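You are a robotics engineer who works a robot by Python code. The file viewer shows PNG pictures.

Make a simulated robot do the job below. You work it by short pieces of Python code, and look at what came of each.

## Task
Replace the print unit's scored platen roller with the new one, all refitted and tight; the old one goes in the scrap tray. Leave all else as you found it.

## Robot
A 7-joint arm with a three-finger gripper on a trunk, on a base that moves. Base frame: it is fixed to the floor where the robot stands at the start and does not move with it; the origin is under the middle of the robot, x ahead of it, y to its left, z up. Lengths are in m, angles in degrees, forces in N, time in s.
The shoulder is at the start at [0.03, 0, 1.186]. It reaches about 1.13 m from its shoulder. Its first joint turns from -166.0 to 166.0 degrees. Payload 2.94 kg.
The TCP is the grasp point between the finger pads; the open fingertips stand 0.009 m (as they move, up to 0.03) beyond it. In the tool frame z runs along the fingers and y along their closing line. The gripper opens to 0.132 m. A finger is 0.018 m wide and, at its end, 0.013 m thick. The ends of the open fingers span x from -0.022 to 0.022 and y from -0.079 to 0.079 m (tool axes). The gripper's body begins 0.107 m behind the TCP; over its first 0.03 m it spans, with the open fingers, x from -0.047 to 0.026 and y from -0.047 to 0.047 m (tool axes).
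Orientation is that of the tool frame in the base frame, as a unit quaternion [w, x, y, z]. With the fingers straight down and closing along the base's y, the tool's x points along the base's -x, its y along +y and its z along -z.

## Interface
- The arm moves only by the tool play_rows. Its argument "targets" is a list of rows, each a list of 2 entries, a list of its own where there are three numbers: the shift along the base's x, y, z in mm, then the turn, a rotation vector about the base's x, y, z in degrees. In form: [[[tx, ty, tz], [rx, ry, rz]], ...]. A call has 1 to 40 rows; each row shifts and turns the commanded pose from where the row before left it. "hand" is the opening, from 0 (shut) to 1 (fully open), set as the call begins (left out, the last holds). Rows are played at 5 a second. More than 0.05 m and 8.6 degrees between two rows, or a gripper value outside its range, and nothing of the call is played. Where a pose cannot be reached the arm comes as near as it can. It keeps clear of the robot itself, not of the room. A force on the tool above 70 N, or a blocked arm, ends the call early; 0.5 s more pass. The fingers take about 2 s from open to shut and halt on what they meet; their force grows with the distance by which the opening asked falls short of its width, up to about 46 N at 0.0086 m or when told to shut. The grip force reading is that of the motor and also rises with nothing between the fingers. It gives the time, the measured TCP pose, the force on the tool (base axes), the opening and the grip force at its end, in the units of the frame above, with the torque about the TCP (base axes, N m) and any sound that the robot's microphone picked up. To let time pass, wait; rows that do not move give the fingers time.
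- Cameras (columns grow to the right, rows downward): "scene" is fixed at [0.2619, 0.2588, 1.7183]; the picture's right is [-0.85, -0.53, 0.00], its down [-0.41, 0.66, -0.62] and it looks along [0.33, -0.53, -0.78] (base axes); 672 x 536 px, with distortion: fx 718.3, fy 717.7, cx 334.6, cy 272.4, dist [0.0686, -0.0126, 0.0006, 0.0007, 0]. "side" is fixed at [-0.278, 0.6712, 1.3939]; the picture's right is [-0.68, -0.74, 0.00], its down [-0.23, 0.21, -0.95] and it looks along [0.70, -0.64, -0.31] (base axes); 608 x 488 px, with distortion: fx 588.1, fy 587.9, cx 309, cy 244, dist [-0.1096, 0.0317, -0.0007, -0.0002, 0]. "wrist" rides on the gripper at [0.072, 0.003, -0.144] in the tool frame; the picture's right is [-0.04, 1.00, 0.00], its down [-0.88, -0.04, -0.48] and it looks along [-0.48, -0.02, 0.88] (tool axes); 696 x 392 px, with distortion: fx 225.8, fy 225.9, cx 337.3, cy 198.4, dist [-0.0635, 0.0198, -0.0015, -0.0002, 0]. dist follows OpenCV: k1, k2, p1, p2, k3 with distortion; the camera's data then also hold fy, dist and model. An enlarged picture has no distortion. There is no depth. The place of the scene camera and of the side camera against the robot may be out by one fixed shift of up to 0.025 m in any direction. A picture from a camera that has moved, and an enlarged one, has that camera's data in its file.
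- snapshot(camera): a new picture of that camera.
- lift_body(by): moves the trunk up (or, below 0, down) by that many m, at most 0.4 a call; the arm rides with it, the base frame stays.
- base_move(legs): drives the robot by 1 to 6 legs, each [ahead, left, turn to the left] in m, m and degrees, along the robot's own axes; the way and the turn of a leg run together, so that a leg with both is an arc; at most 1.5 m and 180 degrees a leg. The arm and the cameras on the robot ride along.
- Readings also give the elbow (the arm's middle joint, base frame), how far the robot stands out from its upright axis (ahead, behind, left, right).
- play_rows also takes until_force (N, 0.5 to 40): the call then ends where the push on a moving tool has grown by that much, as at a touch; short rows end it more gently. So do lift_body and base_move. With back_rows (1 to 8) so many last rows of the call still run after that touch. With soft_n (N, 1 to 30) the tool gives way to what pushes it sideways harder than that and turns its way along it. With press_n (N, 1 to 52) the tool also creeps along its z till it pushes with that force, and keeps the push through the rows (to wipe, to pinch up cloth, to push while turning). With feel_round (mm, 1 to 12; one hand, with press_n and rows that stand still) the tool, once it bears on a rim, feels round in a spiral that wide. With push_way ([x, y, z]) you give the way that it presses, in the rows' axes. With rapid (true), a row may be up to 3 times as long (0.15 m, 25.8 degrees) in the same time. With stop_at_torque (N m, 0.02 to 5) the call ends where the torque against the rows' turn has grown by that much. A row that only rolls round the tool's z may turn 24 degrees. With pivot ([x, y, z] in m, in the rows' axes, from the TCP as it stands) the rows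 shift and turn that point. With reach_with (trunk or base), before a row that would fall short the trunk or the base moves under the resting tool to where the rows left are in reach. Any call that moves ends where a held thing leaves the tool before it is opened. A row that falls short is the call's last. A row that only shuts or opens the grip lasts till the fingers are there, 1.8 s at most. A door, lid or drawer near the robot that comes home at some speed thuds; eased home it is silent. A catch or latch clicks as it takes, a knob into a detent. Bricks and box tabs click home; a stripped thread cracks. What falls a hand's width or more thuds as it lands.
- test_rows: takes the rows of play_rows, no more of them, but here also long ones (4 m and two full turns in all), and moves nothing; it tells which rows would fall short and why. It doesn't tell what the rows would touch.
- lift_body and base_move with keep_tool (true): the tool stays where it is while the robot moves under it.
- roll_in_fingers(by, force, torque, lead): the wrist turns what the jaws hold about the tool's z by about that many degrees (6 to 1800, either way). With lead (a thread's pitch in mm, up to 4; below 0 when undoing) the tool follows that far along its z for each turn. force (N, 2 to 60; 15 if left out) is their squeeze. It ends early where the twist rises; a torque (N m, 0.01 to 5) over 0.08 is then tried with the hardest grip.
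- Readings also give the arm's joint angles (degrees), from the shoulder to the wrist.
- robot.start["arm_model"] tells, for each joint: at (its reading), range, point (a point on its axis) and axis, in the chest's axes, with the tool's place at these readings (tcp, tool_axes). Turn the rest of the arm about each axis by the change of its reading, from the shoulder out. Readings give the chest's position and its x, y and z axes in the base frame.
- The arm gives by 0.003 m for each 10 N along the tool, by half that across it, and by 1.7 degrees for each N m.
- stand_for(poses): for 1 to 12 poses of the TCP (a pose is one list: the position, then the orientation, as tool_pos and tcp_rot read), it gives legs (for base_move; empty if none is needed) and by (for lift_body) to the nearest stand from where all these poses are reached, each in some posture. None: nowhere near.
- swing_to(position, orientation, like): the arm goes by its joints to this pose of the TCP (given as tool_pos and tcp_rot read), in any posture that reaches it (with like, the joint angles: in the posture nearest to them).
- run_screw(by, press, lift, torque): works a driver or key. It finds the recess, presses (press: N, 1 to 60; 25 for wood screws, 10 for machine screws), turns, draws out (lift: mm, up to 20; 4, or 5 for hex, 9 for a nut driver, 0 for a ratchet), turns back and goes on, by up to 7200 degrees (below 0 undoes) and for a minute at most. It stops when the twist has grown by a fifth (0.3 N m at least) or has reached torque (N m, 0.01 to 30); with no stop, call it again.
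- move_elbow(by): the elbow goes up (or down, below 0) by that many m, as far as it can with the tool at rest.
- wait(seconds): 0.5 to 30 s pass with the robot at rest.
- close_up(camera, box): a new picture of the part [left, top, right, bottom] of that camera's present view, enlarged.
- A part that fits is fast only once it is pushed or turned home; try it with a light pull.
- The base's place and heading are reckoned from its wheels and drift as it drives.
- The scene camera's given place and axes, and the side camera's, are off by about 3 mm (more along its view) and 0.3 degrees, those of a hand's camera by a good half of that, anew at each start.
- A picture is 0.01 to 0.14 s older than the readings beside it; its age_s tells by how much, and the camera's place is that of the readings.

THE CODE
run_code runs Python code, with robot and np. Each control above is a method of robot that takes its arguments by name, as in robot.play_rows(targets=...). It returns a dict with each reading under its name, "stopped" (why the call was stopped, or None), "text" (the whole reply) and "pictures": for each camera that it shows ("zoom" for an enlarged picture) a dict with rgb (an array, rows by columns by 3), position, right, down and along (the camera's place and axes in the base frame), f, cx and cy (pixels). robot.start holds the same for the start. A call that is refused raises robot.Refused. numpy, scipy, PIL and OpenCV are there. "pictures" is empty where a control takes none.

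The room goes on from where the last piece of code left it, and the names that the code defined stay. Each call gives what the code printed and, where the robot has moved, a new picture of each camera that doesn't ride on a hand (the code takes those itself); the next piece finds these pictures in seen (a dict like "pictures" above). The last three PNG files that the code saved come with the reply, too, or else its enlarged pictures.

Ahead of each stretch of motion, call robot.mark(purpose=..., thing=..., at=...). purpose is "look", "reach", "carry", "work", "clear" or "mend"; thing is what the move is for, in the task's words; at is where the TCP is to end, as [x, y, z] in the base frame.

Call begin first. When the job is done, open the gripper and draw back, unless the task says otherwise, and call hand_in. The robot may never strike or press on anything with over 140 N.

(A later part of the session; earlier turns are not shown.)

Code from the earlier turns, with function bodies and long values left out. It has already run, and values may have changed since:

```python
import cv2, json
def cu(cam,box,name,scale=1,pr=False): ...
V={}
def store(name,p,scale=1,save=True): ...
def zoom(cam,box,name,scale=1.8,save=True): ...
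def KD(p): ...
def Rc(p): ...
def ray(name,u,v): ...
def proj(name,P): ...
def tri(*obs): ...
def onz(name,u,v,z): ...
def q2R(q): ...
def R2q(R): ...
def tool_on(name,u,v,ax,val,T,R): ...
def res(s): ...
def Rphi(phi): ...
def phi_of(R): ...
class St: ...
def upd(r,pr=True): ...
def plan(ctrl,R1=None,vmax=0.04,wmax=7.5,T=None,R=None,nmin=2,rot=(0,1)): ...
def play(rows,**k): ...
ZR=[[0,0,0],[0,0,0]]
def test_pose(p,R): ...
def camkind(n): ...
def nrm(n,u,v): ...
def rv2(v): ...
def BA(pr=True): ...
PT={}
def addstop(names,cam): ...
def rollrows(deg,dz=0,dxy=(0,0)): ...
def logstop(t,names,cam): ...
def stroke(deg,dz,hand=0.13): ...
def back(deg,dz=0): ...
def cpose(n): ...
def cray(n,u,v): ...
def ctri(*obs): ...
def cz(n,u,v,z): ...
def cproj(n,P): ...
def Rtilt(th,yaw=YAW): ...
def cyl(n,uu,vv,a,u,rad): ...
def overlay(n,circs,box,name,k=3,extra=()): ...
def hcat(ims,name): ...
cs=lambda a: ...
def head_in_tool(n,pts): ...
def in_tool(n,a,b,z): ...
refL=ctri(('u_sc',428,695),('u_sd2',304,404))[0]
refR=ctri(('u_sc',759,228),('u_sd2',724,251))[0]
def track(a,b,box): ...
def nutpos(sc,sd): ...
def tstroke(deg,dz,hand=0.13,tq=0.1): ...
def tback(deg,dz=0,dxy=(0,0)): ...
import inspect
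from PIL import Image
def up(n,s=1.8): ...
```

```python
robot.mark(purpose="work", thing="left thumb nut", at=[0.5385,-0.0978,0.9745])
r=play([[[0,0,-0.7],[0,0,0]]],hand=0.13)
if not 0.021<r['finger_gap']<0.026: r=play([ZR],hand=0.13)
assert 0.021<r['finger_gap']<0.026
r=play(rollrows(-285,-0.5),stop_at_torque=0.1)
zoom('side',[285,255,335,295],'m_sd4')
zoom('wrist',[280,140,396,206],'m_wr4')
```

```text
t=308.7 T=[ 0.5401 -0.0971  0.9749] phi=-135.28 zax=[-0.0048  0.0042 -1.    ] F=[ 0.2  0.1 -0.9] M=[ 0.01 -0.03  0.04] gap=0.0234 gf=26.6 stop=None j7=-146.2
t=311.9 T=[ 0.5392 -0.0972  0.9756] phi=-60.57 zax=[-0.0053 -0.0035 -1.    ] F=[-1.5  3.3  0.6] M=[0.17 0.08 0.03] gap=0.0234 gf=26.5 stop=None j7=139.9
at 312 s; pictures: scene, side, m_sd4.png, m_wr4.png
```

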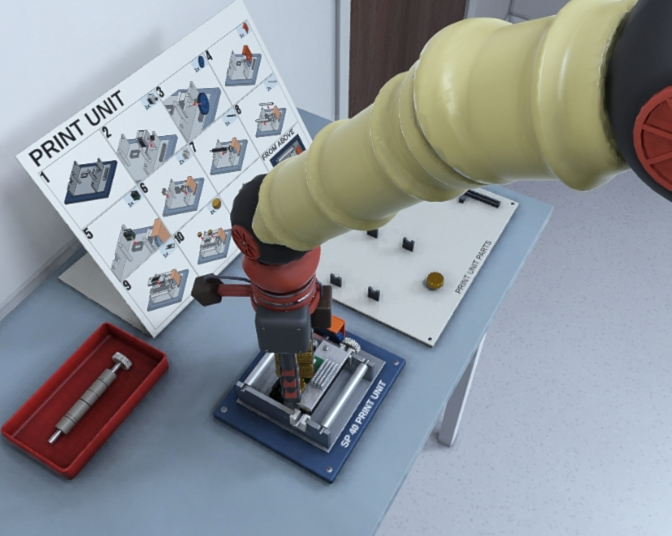

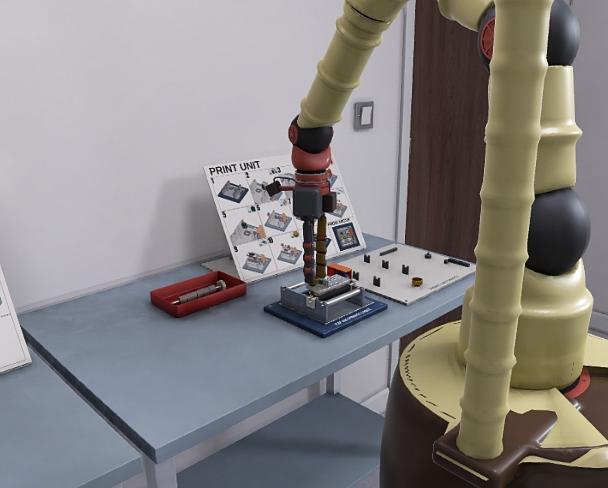

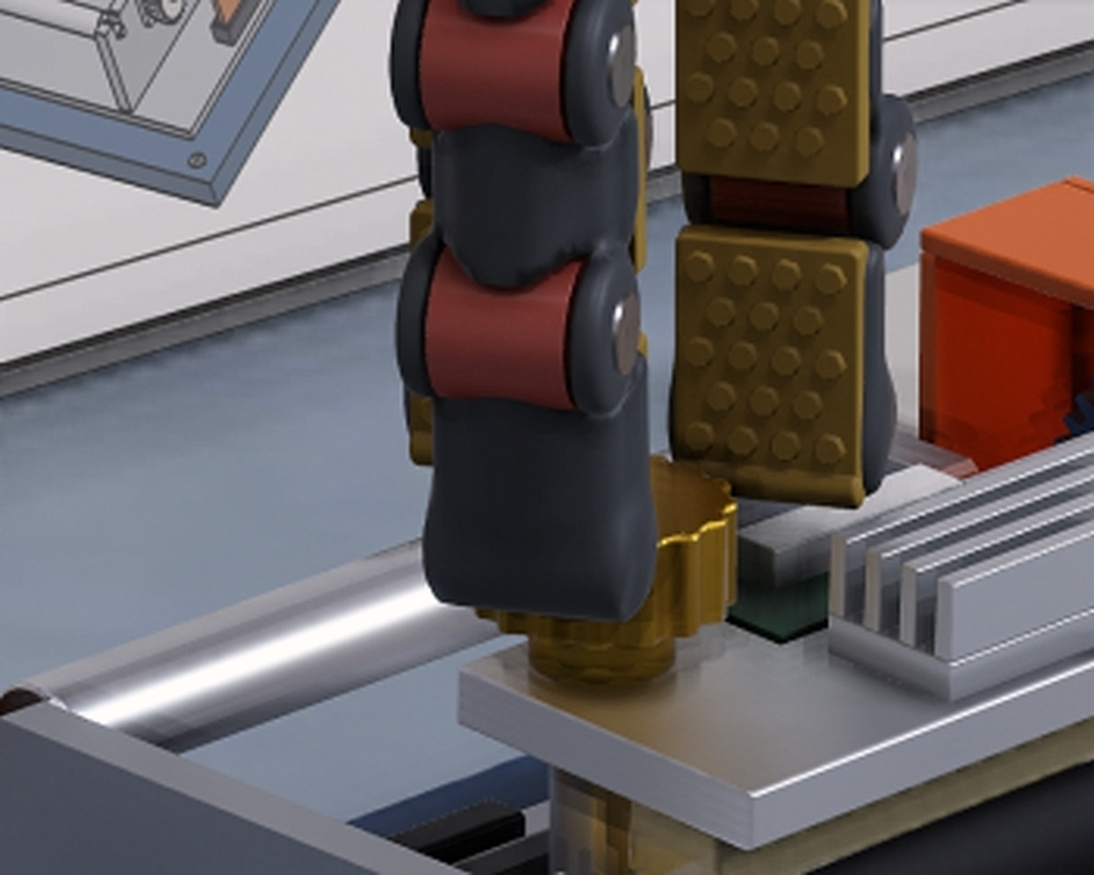

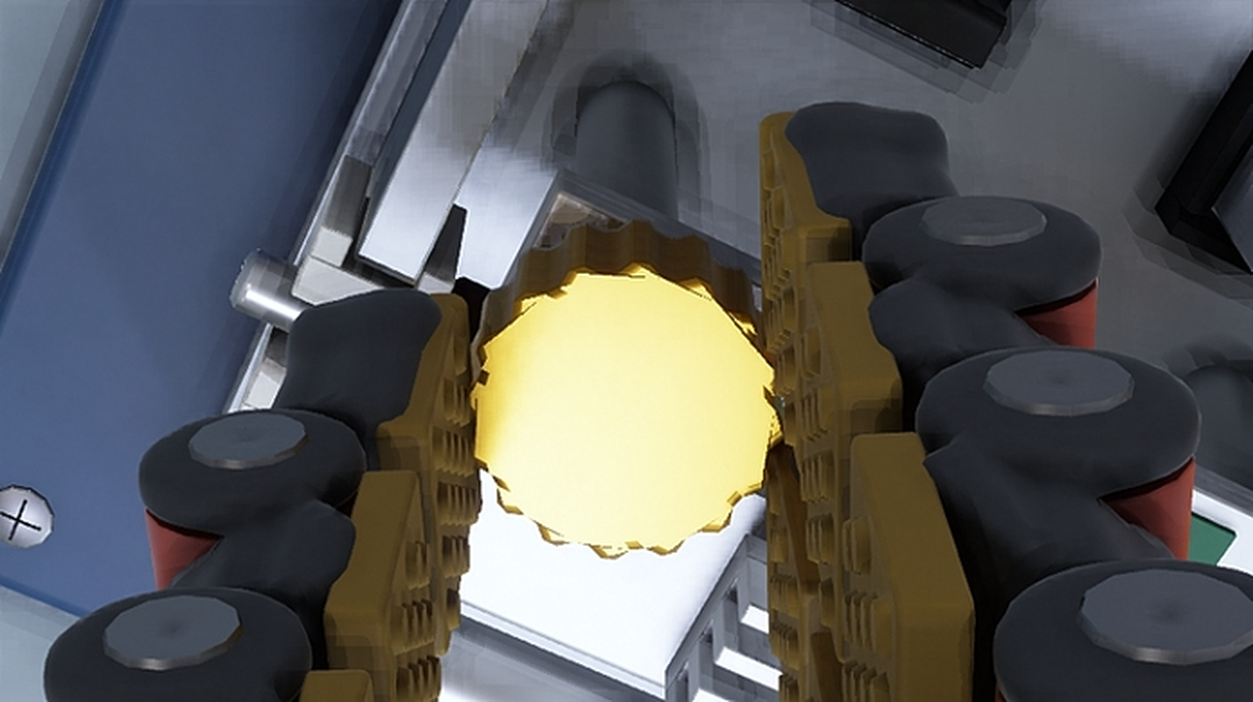

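```python
r=tback(285,0.0)
zoom('side',[285,255,335,295],'m_sd5')
zoom('scene',[270,360,320,400],'m_sc5',save=False)
zoom('wrist',[280,140,396,206],'m_wr5')
print(nutpos('m_sc5','m_sd5'))
```

```text
t=316.4 T=[ 0.5404 -0.0964  0.9735] phi=-135.28 zax=[-0.0126  0.0009 -0.9999] F=[ 0.3 -0.4  0.3] M=[0.   0.05 0.  ] gap=0.0332 gf=0.1 stop=None j7=-145.4
(array([ 0.5382, -0.1026,  0.9407]), array([2.59, 2.59]), np.float32(0.5710799), np.float32(0.6744005))
at 316 s; pictures: scene, side, m_sd5.png, m_wr5.png
```

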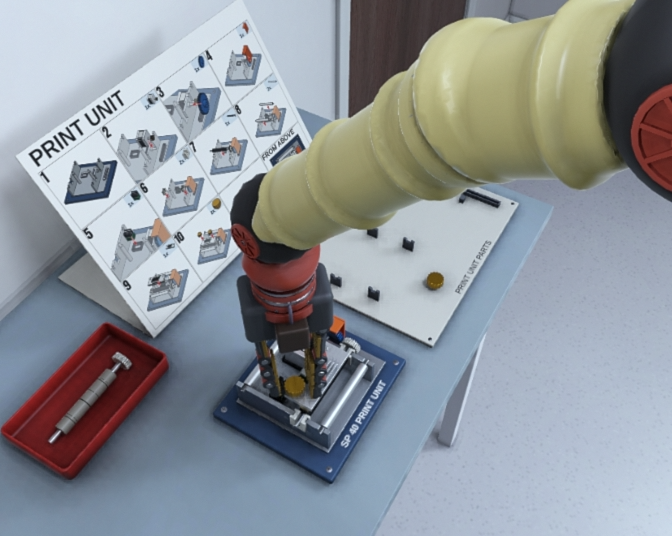

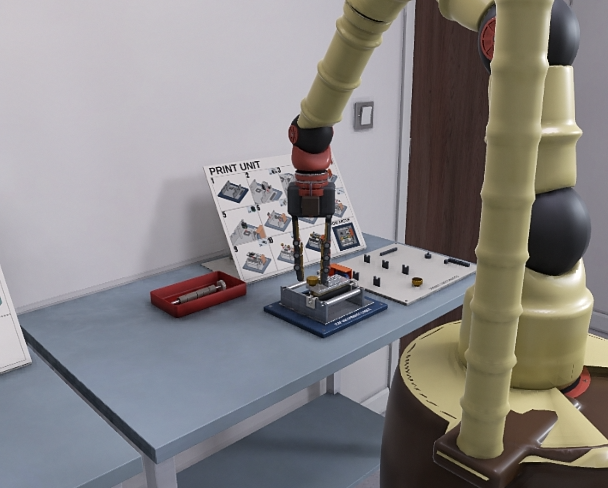

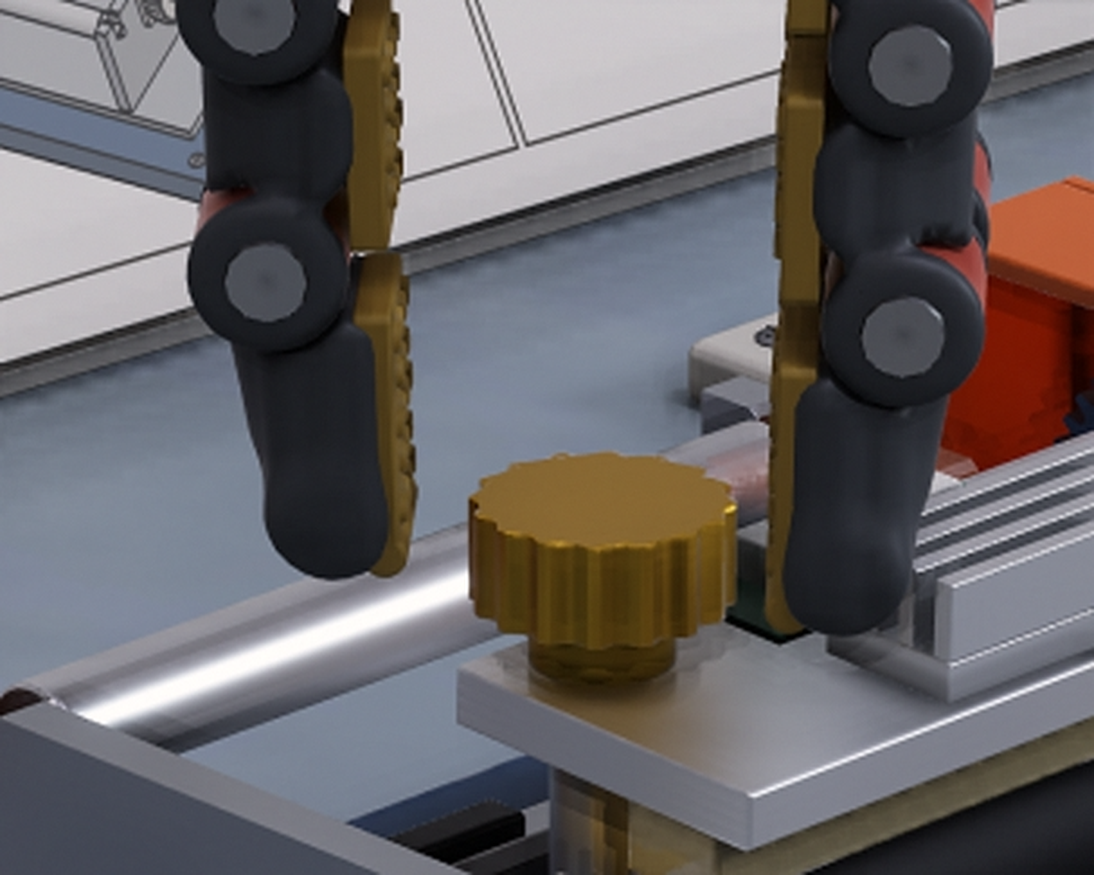

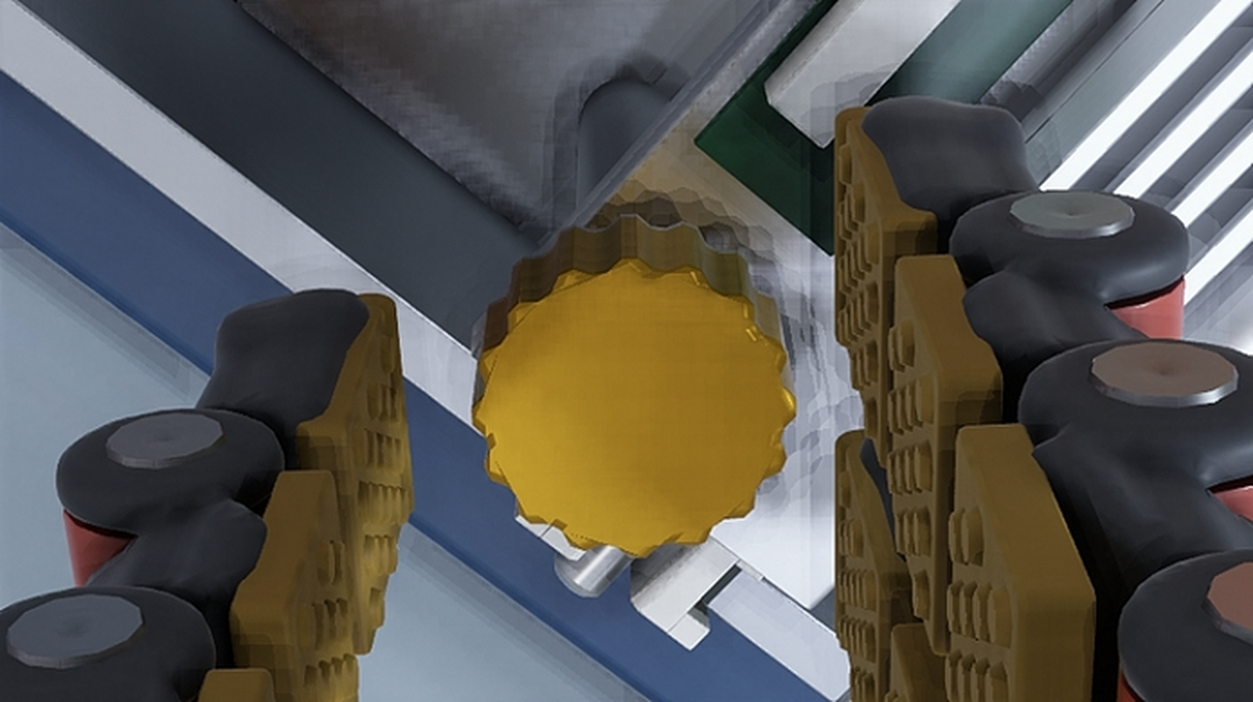

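```python
r=play([[[-0.7,-0.7,1.4],[0,0,0]]],hand=0.13)
assert 0.021<r['finger_gap']<0.026
assert r['tool_pos'][2]>0.9738
r=play(rollrows(-285,-0.2),stop_at_torque=0.1)
zoom('side',[285,255,335,295],'m_sd6')
zoom('wrist',[280,140,396,206],'m_wr6')
```

```text
t=317.2 T=[ 0.5392 -0.0985  0.9752] phi=-135.43 zax=[-0.004  0.006 -1.   ] F=[ 0.4  1.  -0.1] M=[0.02 0.03 0.01] gap=0.0238 gf=11.0 stop=None j7=-146.1
t=320.5 T=[ 0.538  -0.0974  0.9744] phi=-60.34 zax=[-0.0053 -0.0035 -1.    ] F=[ 1.4 -1.2 -3.4] M=[-0.02 -0.06  0.07] gap=0.0232 gf=26.1 stop=None j7=139.6
at 320 s; pictures: scene, side, m_sd6.png, m_wr6.png
```

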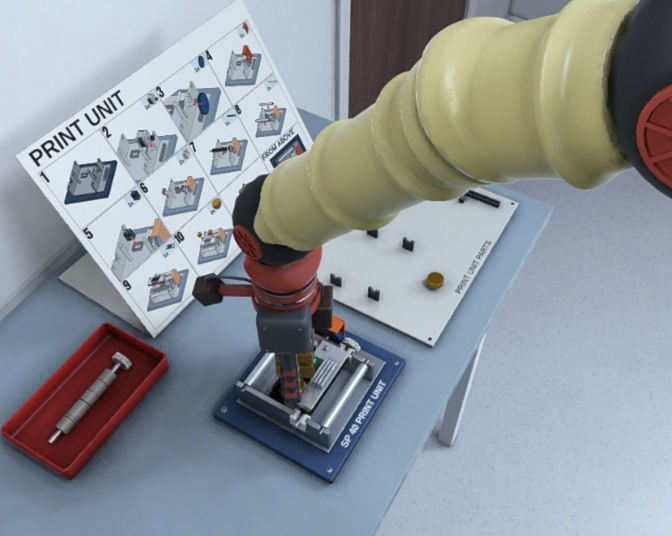

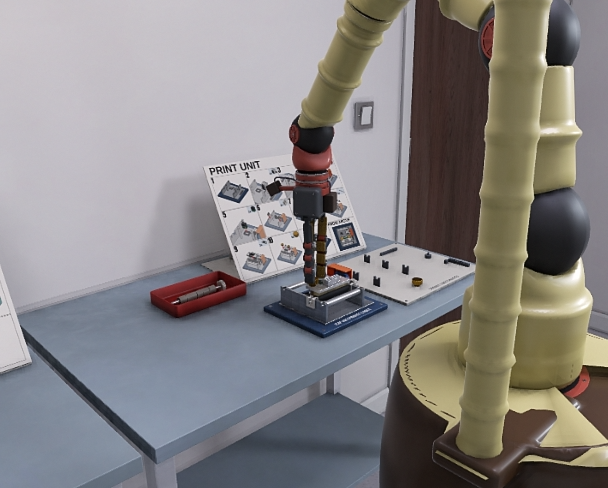

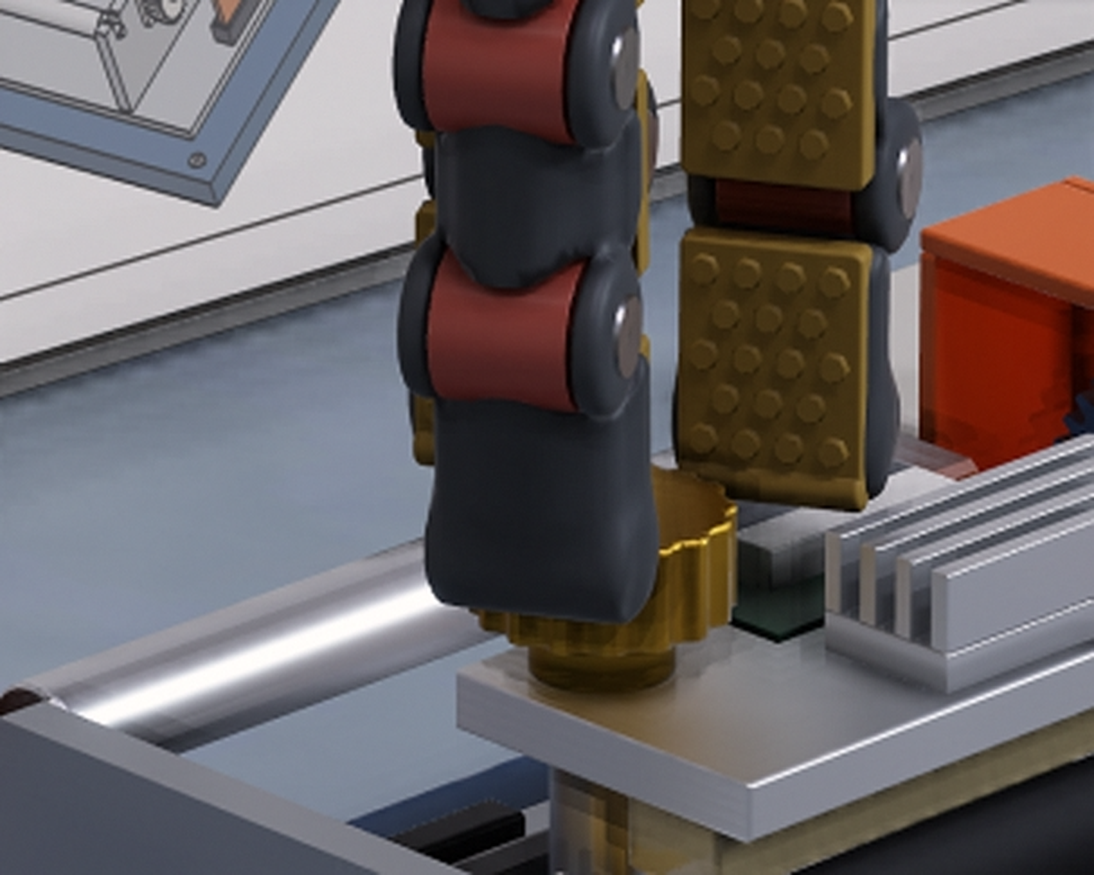

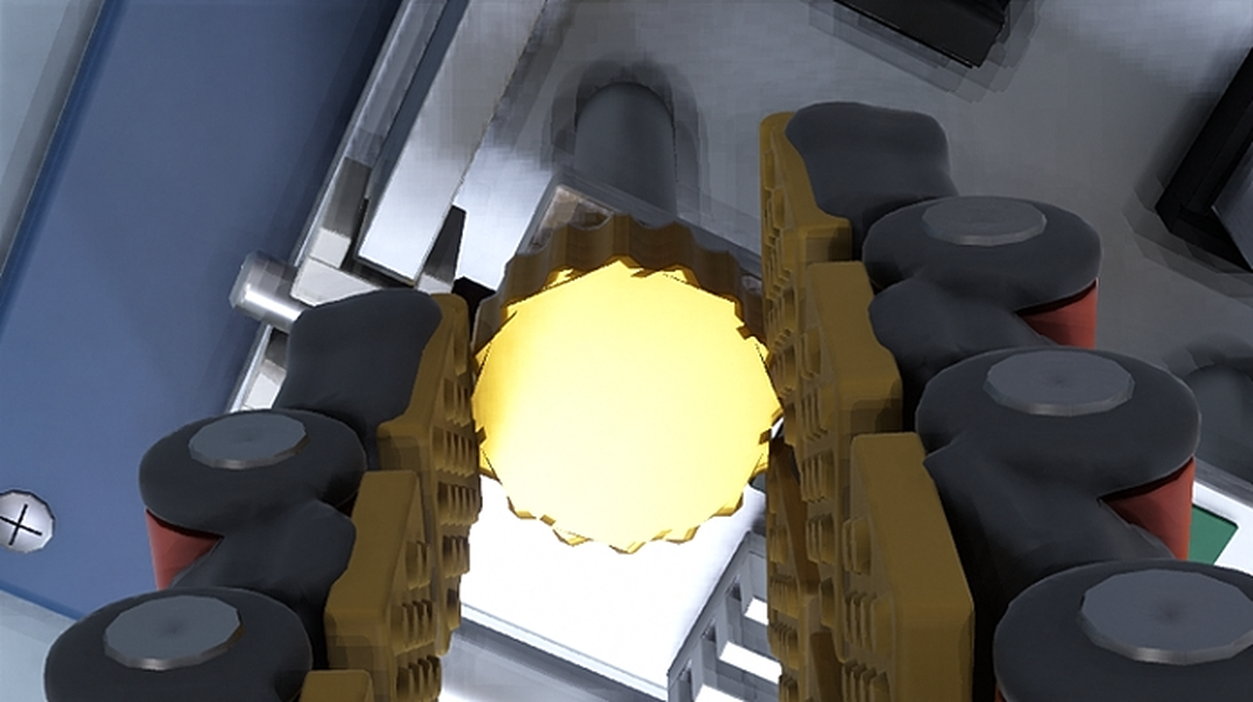

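```python
print({k:np.round(v,4).tolist() for k,v in PT.items()})
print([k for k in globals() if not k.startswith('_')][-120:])
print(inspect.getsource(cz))
for uv in [(828,535),(947,575),(933,568),(745,537),(773,548)]:
    print(uv, cz('m_sd6',uv[0],uv[1],0.9432))
```

```text
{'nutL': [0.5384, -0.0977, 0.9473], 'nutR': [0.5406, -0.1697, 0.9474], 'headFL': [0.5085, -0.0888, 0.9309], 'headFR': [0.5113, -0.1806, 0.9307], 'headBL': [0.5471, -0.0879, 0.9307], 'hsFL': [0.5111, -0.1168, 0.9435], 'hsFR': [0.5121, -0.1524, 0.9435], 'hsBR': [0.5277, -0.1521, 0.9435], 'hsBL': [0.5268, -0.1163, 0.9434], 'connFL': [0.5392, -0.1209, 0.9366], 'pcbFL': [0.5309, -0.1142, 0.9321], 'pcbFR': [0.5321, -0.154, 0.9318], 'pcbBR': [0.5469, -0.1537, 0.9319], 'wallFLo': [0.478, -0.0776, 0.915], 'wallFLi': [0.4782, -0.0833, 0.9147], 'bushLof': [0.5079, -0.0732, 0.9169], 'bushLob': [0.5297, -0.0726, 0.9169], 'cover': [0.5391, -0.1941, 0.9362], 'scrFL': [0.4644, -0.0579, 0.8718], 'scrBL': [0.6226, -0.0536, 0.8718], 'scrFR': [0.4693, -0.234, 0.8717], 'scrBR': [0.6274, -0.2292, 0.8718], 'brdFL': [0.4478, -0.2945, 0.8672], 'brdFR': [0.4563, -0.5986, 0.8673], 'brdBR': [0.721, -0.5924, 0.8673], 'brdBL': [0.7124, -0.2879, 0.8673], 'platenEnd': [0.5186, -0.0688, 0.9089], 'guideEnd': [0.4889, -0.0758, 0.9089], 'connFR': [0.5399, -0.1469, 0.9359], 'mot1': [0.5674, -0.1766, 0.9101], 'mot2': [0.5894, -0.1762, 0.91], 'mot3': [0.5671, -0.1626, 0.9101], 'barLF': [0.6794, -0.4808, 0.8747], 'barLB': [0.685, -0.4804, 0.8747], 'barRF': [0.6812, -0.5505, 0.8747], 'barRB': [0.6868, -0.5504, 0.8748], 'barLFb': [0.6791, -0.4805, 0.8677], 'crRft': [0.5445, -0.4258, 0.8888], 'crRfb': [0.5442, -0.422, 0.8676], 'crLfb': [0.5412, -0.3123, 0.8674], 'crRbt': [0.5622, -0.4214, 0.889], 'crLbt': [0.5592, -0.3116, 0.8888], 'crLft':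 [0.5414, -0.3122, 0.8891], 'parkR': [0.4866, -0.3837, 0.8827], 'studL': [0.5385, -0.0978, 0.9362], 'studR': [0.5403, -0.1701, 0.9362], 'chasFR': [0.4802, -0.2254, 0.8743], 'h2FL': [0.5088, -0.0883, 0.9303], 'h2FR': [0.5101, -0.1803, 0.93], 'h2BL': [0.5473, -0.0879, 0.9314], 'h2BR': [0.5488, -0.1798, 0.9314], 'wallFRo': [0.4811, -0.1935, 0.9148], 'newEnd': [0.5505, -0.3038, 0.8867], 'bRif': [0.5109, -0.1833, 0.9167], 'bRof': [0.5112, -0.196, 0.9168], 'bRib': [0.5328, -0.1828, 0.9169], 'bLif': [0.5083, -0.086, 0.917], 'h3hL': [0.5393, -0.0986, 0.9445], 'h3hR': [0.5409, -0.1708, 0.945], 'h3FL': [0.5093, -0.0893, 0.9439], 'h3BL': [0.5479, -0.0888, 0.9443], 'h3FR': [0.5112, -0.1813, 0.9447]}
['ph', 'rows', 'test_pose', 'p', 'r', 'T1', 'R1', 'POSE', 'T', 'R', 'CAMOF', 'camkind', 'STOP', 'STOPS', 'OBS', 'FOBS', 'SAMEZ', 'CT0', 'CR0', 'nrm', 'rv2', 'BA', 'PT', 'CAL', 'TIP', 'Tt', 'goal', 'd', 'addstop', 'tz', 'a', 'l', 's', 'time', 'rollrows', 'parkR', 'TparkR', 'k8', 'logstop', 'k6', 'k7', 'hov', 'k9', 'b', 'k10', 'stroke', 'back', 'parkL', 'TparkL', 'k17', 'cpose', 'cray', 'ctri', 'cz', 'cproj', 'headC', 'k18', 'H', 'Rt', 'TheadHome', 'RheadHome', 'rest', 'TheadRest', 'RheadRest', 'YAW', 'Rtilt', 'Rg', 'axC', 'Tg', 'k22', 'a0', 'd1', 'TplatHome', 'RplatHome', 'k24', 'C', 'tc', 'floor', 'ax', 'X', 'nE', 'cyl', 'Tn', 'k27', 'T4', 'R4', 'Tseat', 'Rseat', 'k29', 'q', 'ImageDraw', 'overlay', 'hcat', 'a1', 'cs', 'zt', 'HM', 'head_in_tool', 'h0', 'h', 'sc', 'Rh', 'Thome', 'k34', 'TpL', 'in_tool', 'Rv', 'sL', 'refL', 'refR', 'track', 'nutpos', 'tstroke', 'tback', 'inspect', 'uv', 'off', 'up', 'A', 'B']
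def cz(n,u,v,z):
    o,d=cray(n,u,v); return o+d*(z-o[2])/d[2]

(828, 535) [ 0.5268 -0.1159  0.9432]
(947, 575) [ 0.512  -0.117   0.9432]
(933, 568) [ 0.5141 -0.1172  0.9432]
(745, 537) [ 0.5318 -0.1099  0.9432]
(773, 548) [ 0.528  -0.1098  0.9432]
at 320 s; pictures: none, as the robot has not moved
```

```python
from matplotlib.path import Path as MP
```

```text
Traceback (most recent call last):
  File "code90", line 1, in <module>
    from matplotlib.path import Path as MP
ModuleNotFoundError: No module named 'matplotlib'
at 320 s; pictures: none, as the robot has not moved
```

```python
HS=np.array([PT[k][:2] for k in ('hsFL','hsFR','hsBR','hsBL')],np.float32)*1000
def clr(c,phi,g):
    R=Rphi(phi); pts=[]
    for x in np.linspace(-9,9,10):
        for y in np.linspace(-g/2-13,-g/2,6): pts.append((x,y))
    for x in np.linspace(-22,22,23):
        for y in np.linspace(g/2,g/2+13,6): pts.append((x,y))
    W=np.array(c[:2])*1000+np.array(pts)@R[:2,:2].T
    return -max(cv2.pointPolygonTest(HS.reshape(-1,1,2),(float(a),float(b)),True) for a,b in W)
for ph in range(-60,230,10):
    print(ph,[round(clr(c,ph,g),1) for c in (refL,refR) for g in (24,33)])
```

```text
-60 [-1.3, 0.8, -2.0, -5.1]
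-50 [2.5, 5.3, -1.8, -5.0]
-40 [6.7, 10.0, -1.9, -4.9]
-30 [11.0, 14.8, -2.3, -4.6]
-20 [14.0, 15.7, 0.9, -0.7]
-10 [11.6, 12.5, 4.6, 3.8]
0 [9.3, 9.5, 8.8, 8.8]
10 [5.5, 4.9, 11.3, 12.0]
20 [1.6, 0.2, 13.7, 15.1]
30 [-1.8, -3.9, 12.6, 16.5]
40 [-2.9, -5.8, 8.2, 11.8]
50 [-2.1, -5.0, 4.0, 7.0]
60 [-1.7, -5.5, 0.1, 2.4]
70 [-2.7, -6.1, -2.6, -1.9]
80 [-1.5, -2.4, -5.1, -4.7]
90 [2.6, 2.5, -6.8, -6.9]
100 [5.9, 5.8, -4.2, -7.6]
110 [8.4, 9.0, -2.7, -6.3]
120 [10.6, 12.2, -1.6, -5.0]
130 [13.0, 15.5, -1.4, -4.7]
140 [9.6, 12.6, -2.2, -5.6]
150 [5.6, 8.0, -3.2, -6.3]
160 [2.0, 3.7, -4.8, -7.6]
170 [-1.1, -0.2, -7.6, -6.9]
180 [-3.5, -3.5, -4.1, -4.2]
190 [-6.6, -7.1, -1.6, -0.9]
200 [-5.7, -7.5, 1.4, 2.8]
210 [-4.0, -7.0, 4.8, 7.0]
220 [-2.3, -5.8, 8.7, 11.5]
at 320 s; pictures: none, as the robot has not moved
```

```python
r=play([ZR,[[0,0,0],[0,0,12]],[[0,0,-1.2],[0,0,23]],[[0,0,-1.3],[0,0,23]],[[0,0,0],[0,0,12]]],hand=0.25,stop_at_torque=0.3)
assert r['stopped'] is None
zoom('side',[285,255,335,295],'m_sd7')
zoom('wrist',[280,140,396,206],'m_wr7')
```

```text
t=322.8 T=[ 0.5386 -0.0977  0.9762] phi=9.66 zax=[ 0.0059 -0.0023 -1.    ] F=[-0.8  1.2 -0.6] M=[0.   0.   0.01] gap=0.0332 gf=0.0 stop=None j7=69.3
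at 323 s; pictures: scene, side, m_sd7.png, m_wr7.png
```

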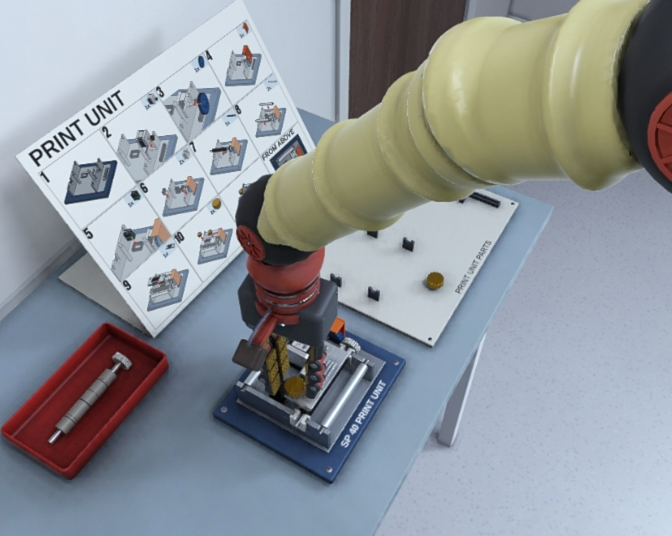

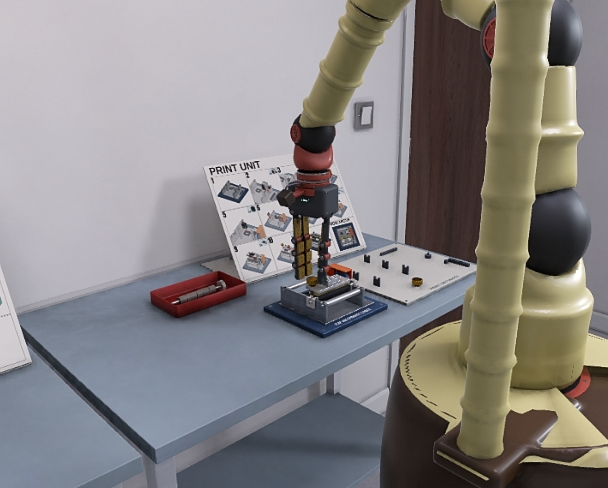

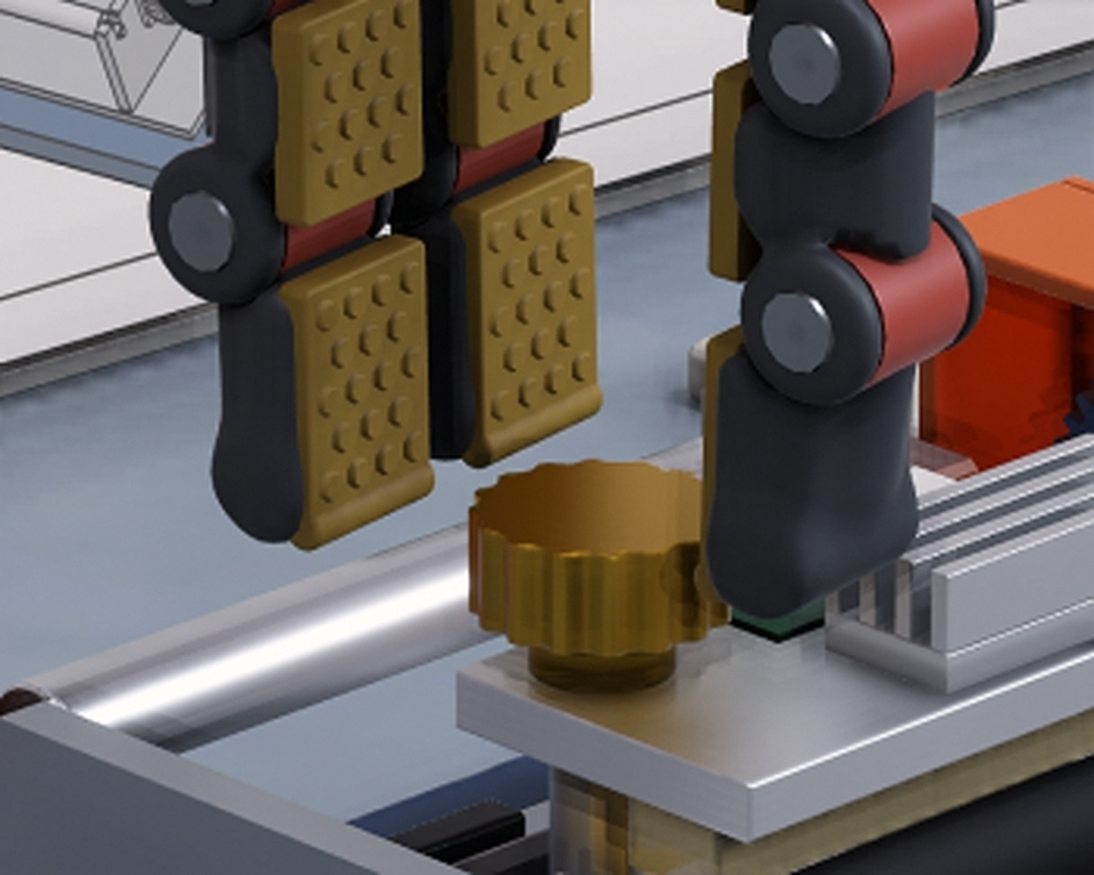

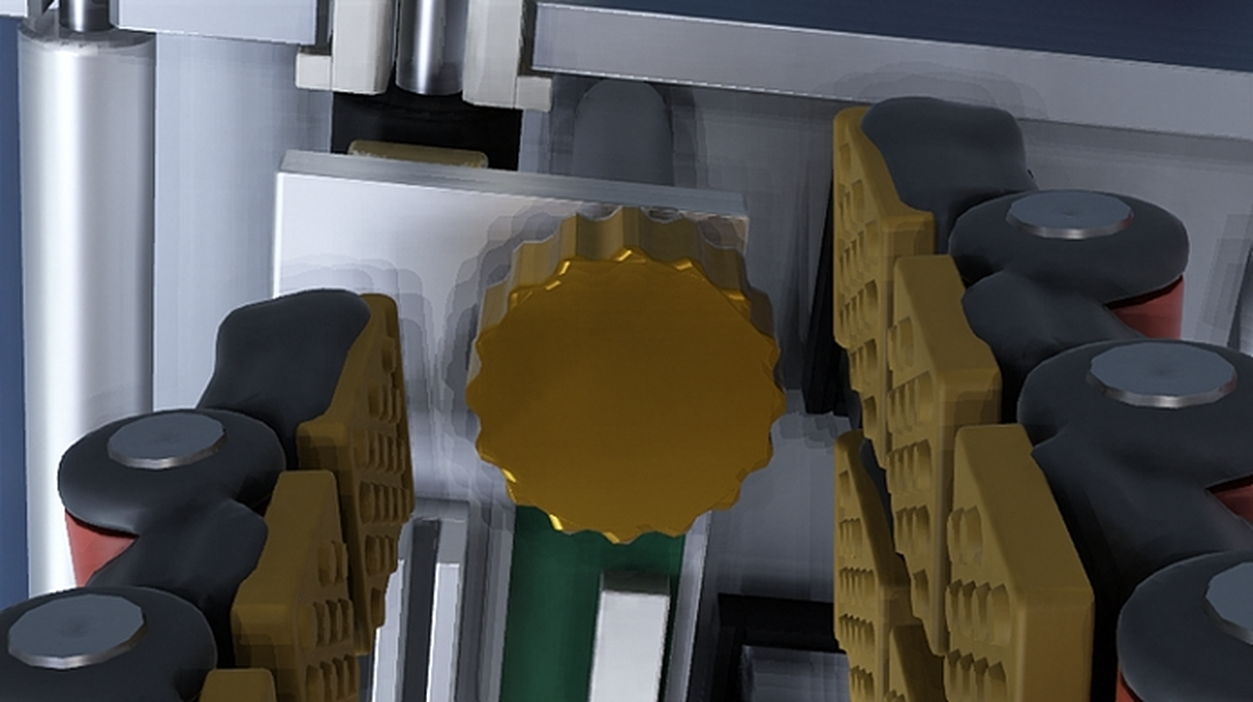

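```python
r=play([[[0,0,-2.3],[0,0,0]],[[0,0,-2.2],[0,0,0]]],hand=0.25)
assert 0.9695<r['tool_pos'][2]<0.9735
r=play([ZR],hand=0.1)
if r['grasp_force']<30: r=play([ZR],hand=0.1)
assert 0.021<r['finger_gap']<0.026
r=play([[[0,0,0],[0,0,-4]]]+[[[0,0,-0.02],[0,0,-8]]]*7,stop_at_torque=0.2)
zoom('side',[285,255,335,295],'m_sd8')
zoom('wrist',[280,140,396,206],'m_wr8')
```

```text
t=324.2 T=[ 0.5386 -0.0987  0.9712] phi=9.49 zax=[ 0.0072 -0.0008 -1.    ] F=[0.1 0.9 0.7] M=[-0.03 -0.05 -0.01] gap=0.0332 gf=0.0 stop=None j7=69.5
t=325.3 T=[ 0.5386 -0.0987  0.9711] phi=9.49 zax=[ 0.0043 -0.0011 -1.    ] F=[-0.1  0.2  0. ] M=[0.02 0.04 0.  ] gap=0.0231 gf=40.3 stop=None j7=69.6
t=327.0 T=[ 0.5387 -0.0983  0.971 ] phi=-25.73 zax=[-0.0051 -0.0032 -1.    ] F=[-0.6  2.  -0.2] M=[ 0.02 -0.02 -0.14] gap=0.0231 gf=39.9 stop=stopped in row 6: the torque grew by the amount asked; the commanded pose is now the measured one j7=105.0
at 327 s; pictures: scene, side, m_sd8.png, m_wr8.png
```

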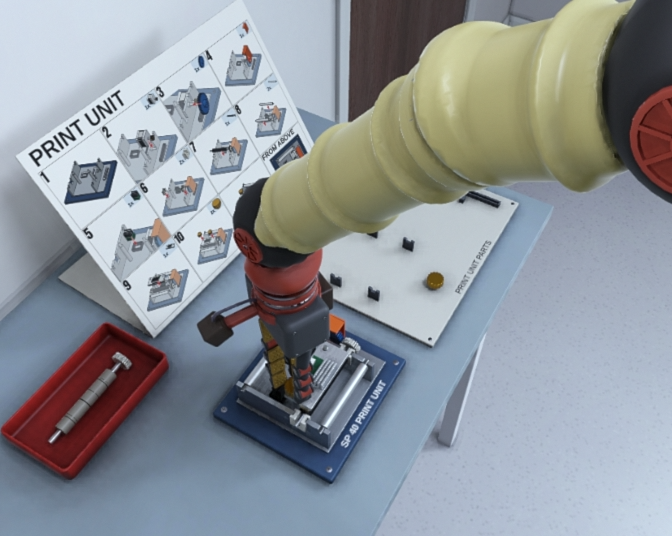

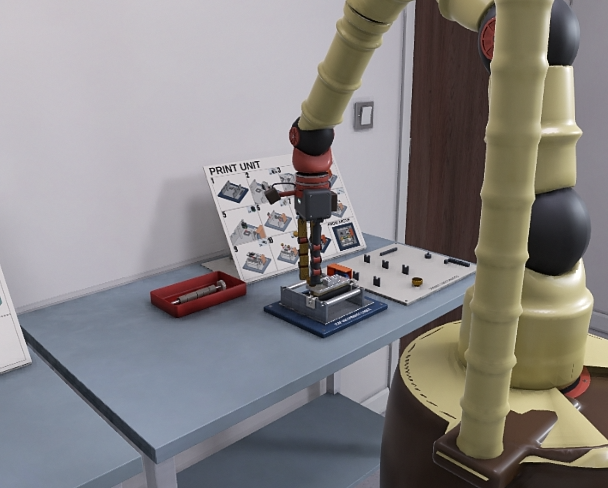

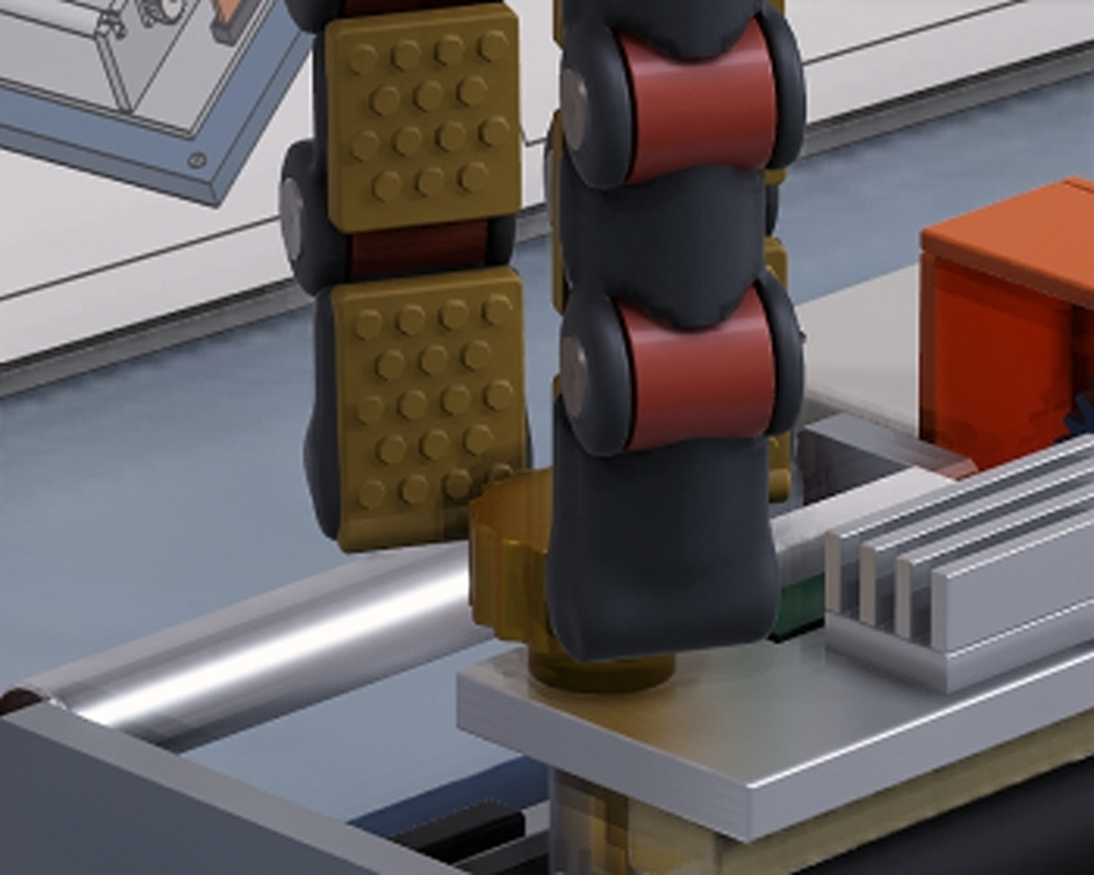

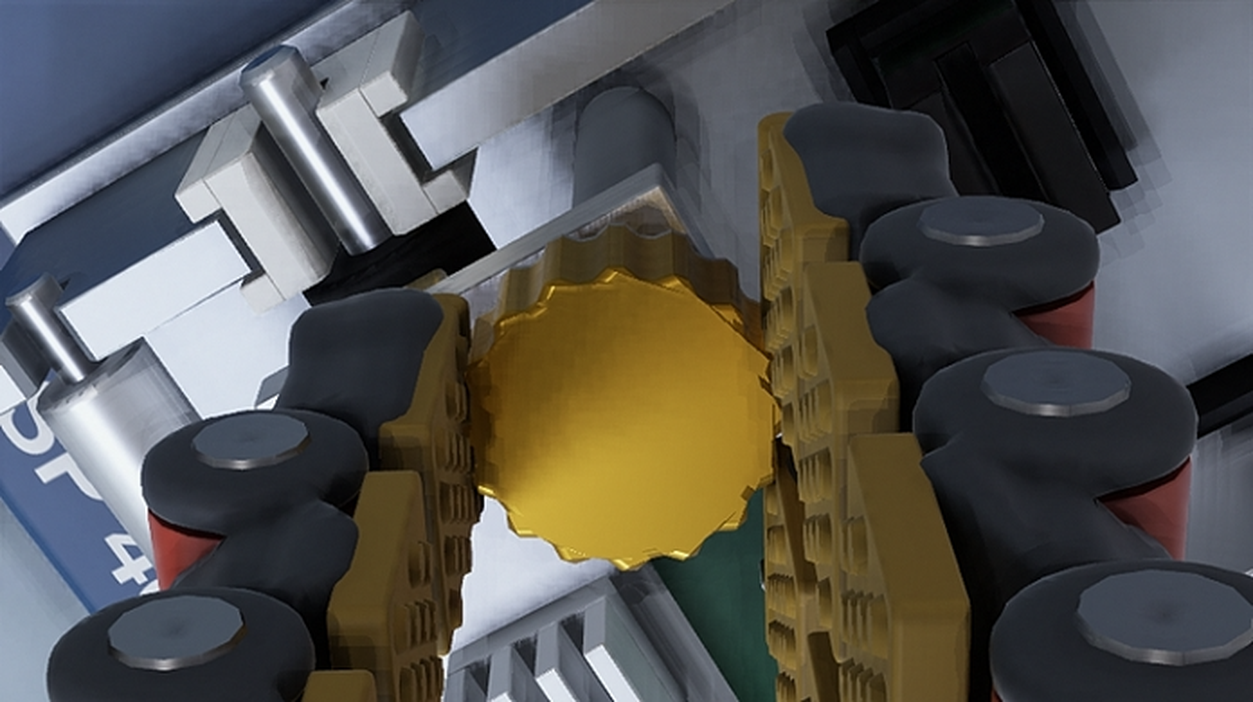

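```python
r=play([[[0,0,0],[0,0,-5]],[[0,0,0],[0,0,-5]],ZR,ZR],hand=0.1)
print(r['text'])
zoom('wrist',[280,140,396,206],'m_wr9')
```

```text
t=327.9 T=[ 0.5388 -0.0982  0.971 ] phi=-34.72 zax=[-0.008  -0.0019 -1.    ] F=[-1.8  0.8 -0.1] M=[ 0.04 -0.02  0.19] gap=0.0231 gf=39.5 stop=None j7=113.9
clock: 327.9
tool_pos: [0.5388, -0.0982, 0.971]
tcp_rot: [-0.001, 0.886, 0.464, -0.004]
ft_force: [-1.8, 0.8, -0.1]
mean force: [-0.59, 1.15, -0.47]
ft_torque: [0.04, -0.02, 0.19]
finger_gap: 0.0231
grasp_force: 39.5
joint angles: [10.9, 9.5, 34.9, 96.6, -0.2, 39.1, 113.9]
elbow: [0.2503, -0.0398, 1.5396]
joints allow a turn about the tool's z of: [50.0, -280.0]
trunk travel left (down, up): [-0.25, 0.29]
robot x, y, heading: [-0.0015, -0.0002, -0.0]
stands out: [0.607, 0.27, 0.27, 0.27]
chest position: [0.0048, 0.0006, 1.1845]
chest axes: [[1.0, 0.0, -0.0043], [0.0, 1.0, -0.0004], [0.0043, 0.0004, 1.0]]
at 328 s; pictures: scene, side, m_wr9.png
```

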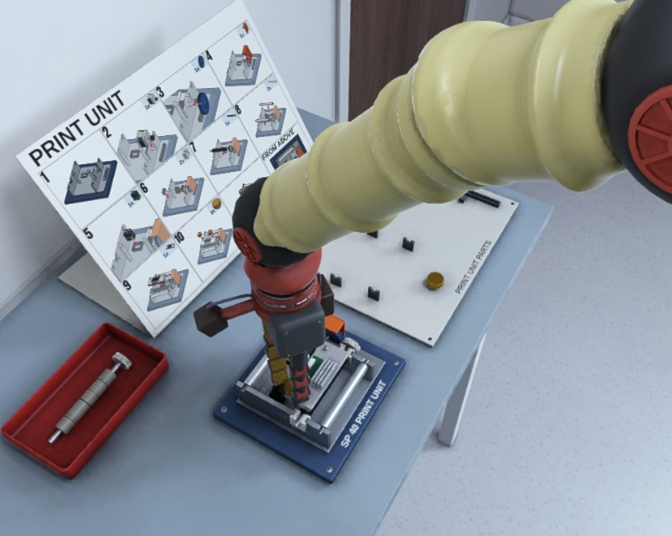

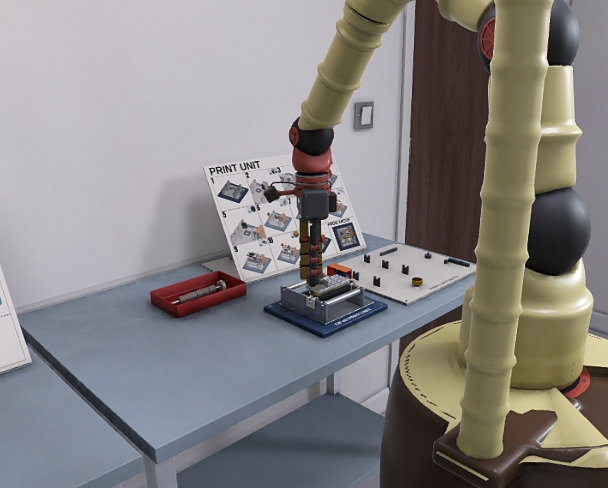

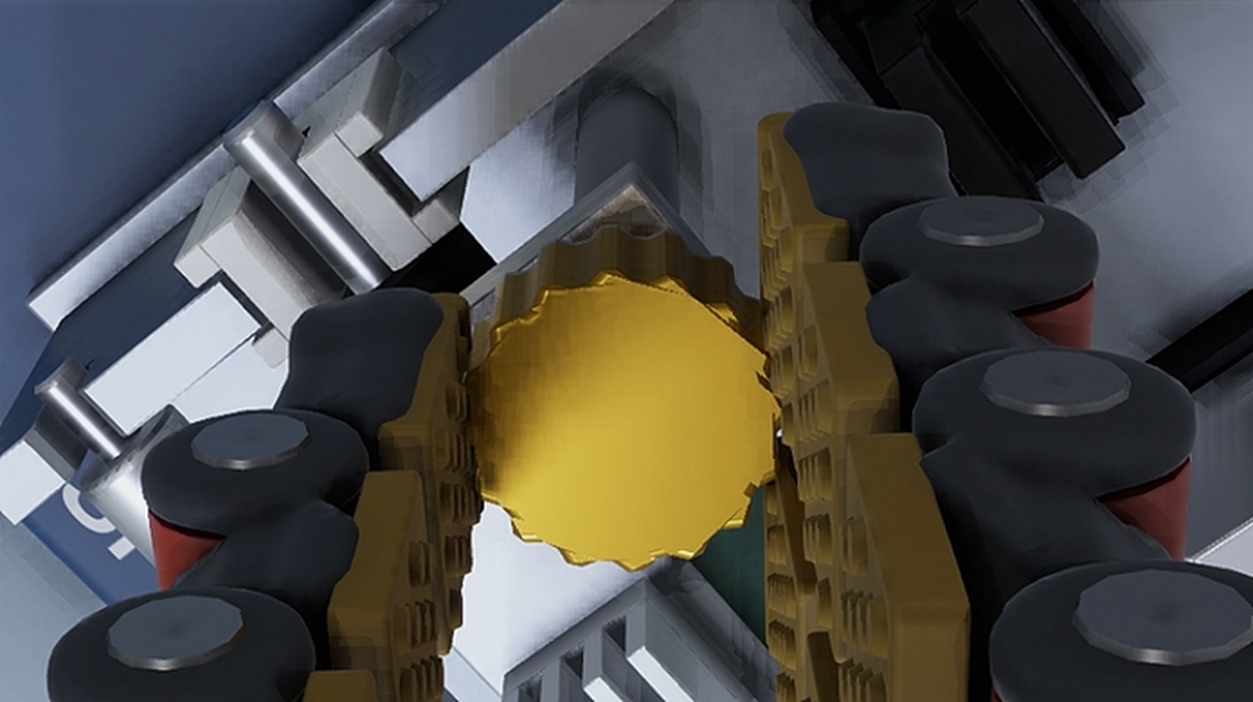

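```python
r=play([[[0,0,0],[0,0,-5]]]*3+[ZR],hand=0.1)
zoom('wrist',[280,140,396,206],'m_wr10')
```

```text
t=328.9 T=[ 0.5378 -0.0963  0.971 ] phi=-49.65 zax=[-0.0007  0.0019 -1.    ] F=[-0.3  3.8  0.6] M=[ 0.11 -0.06  0.49] gap=0.0231 gf=40.2 stop=None j7=128.2
at 329 s; pictures: scene, side, m_wr10.png
```

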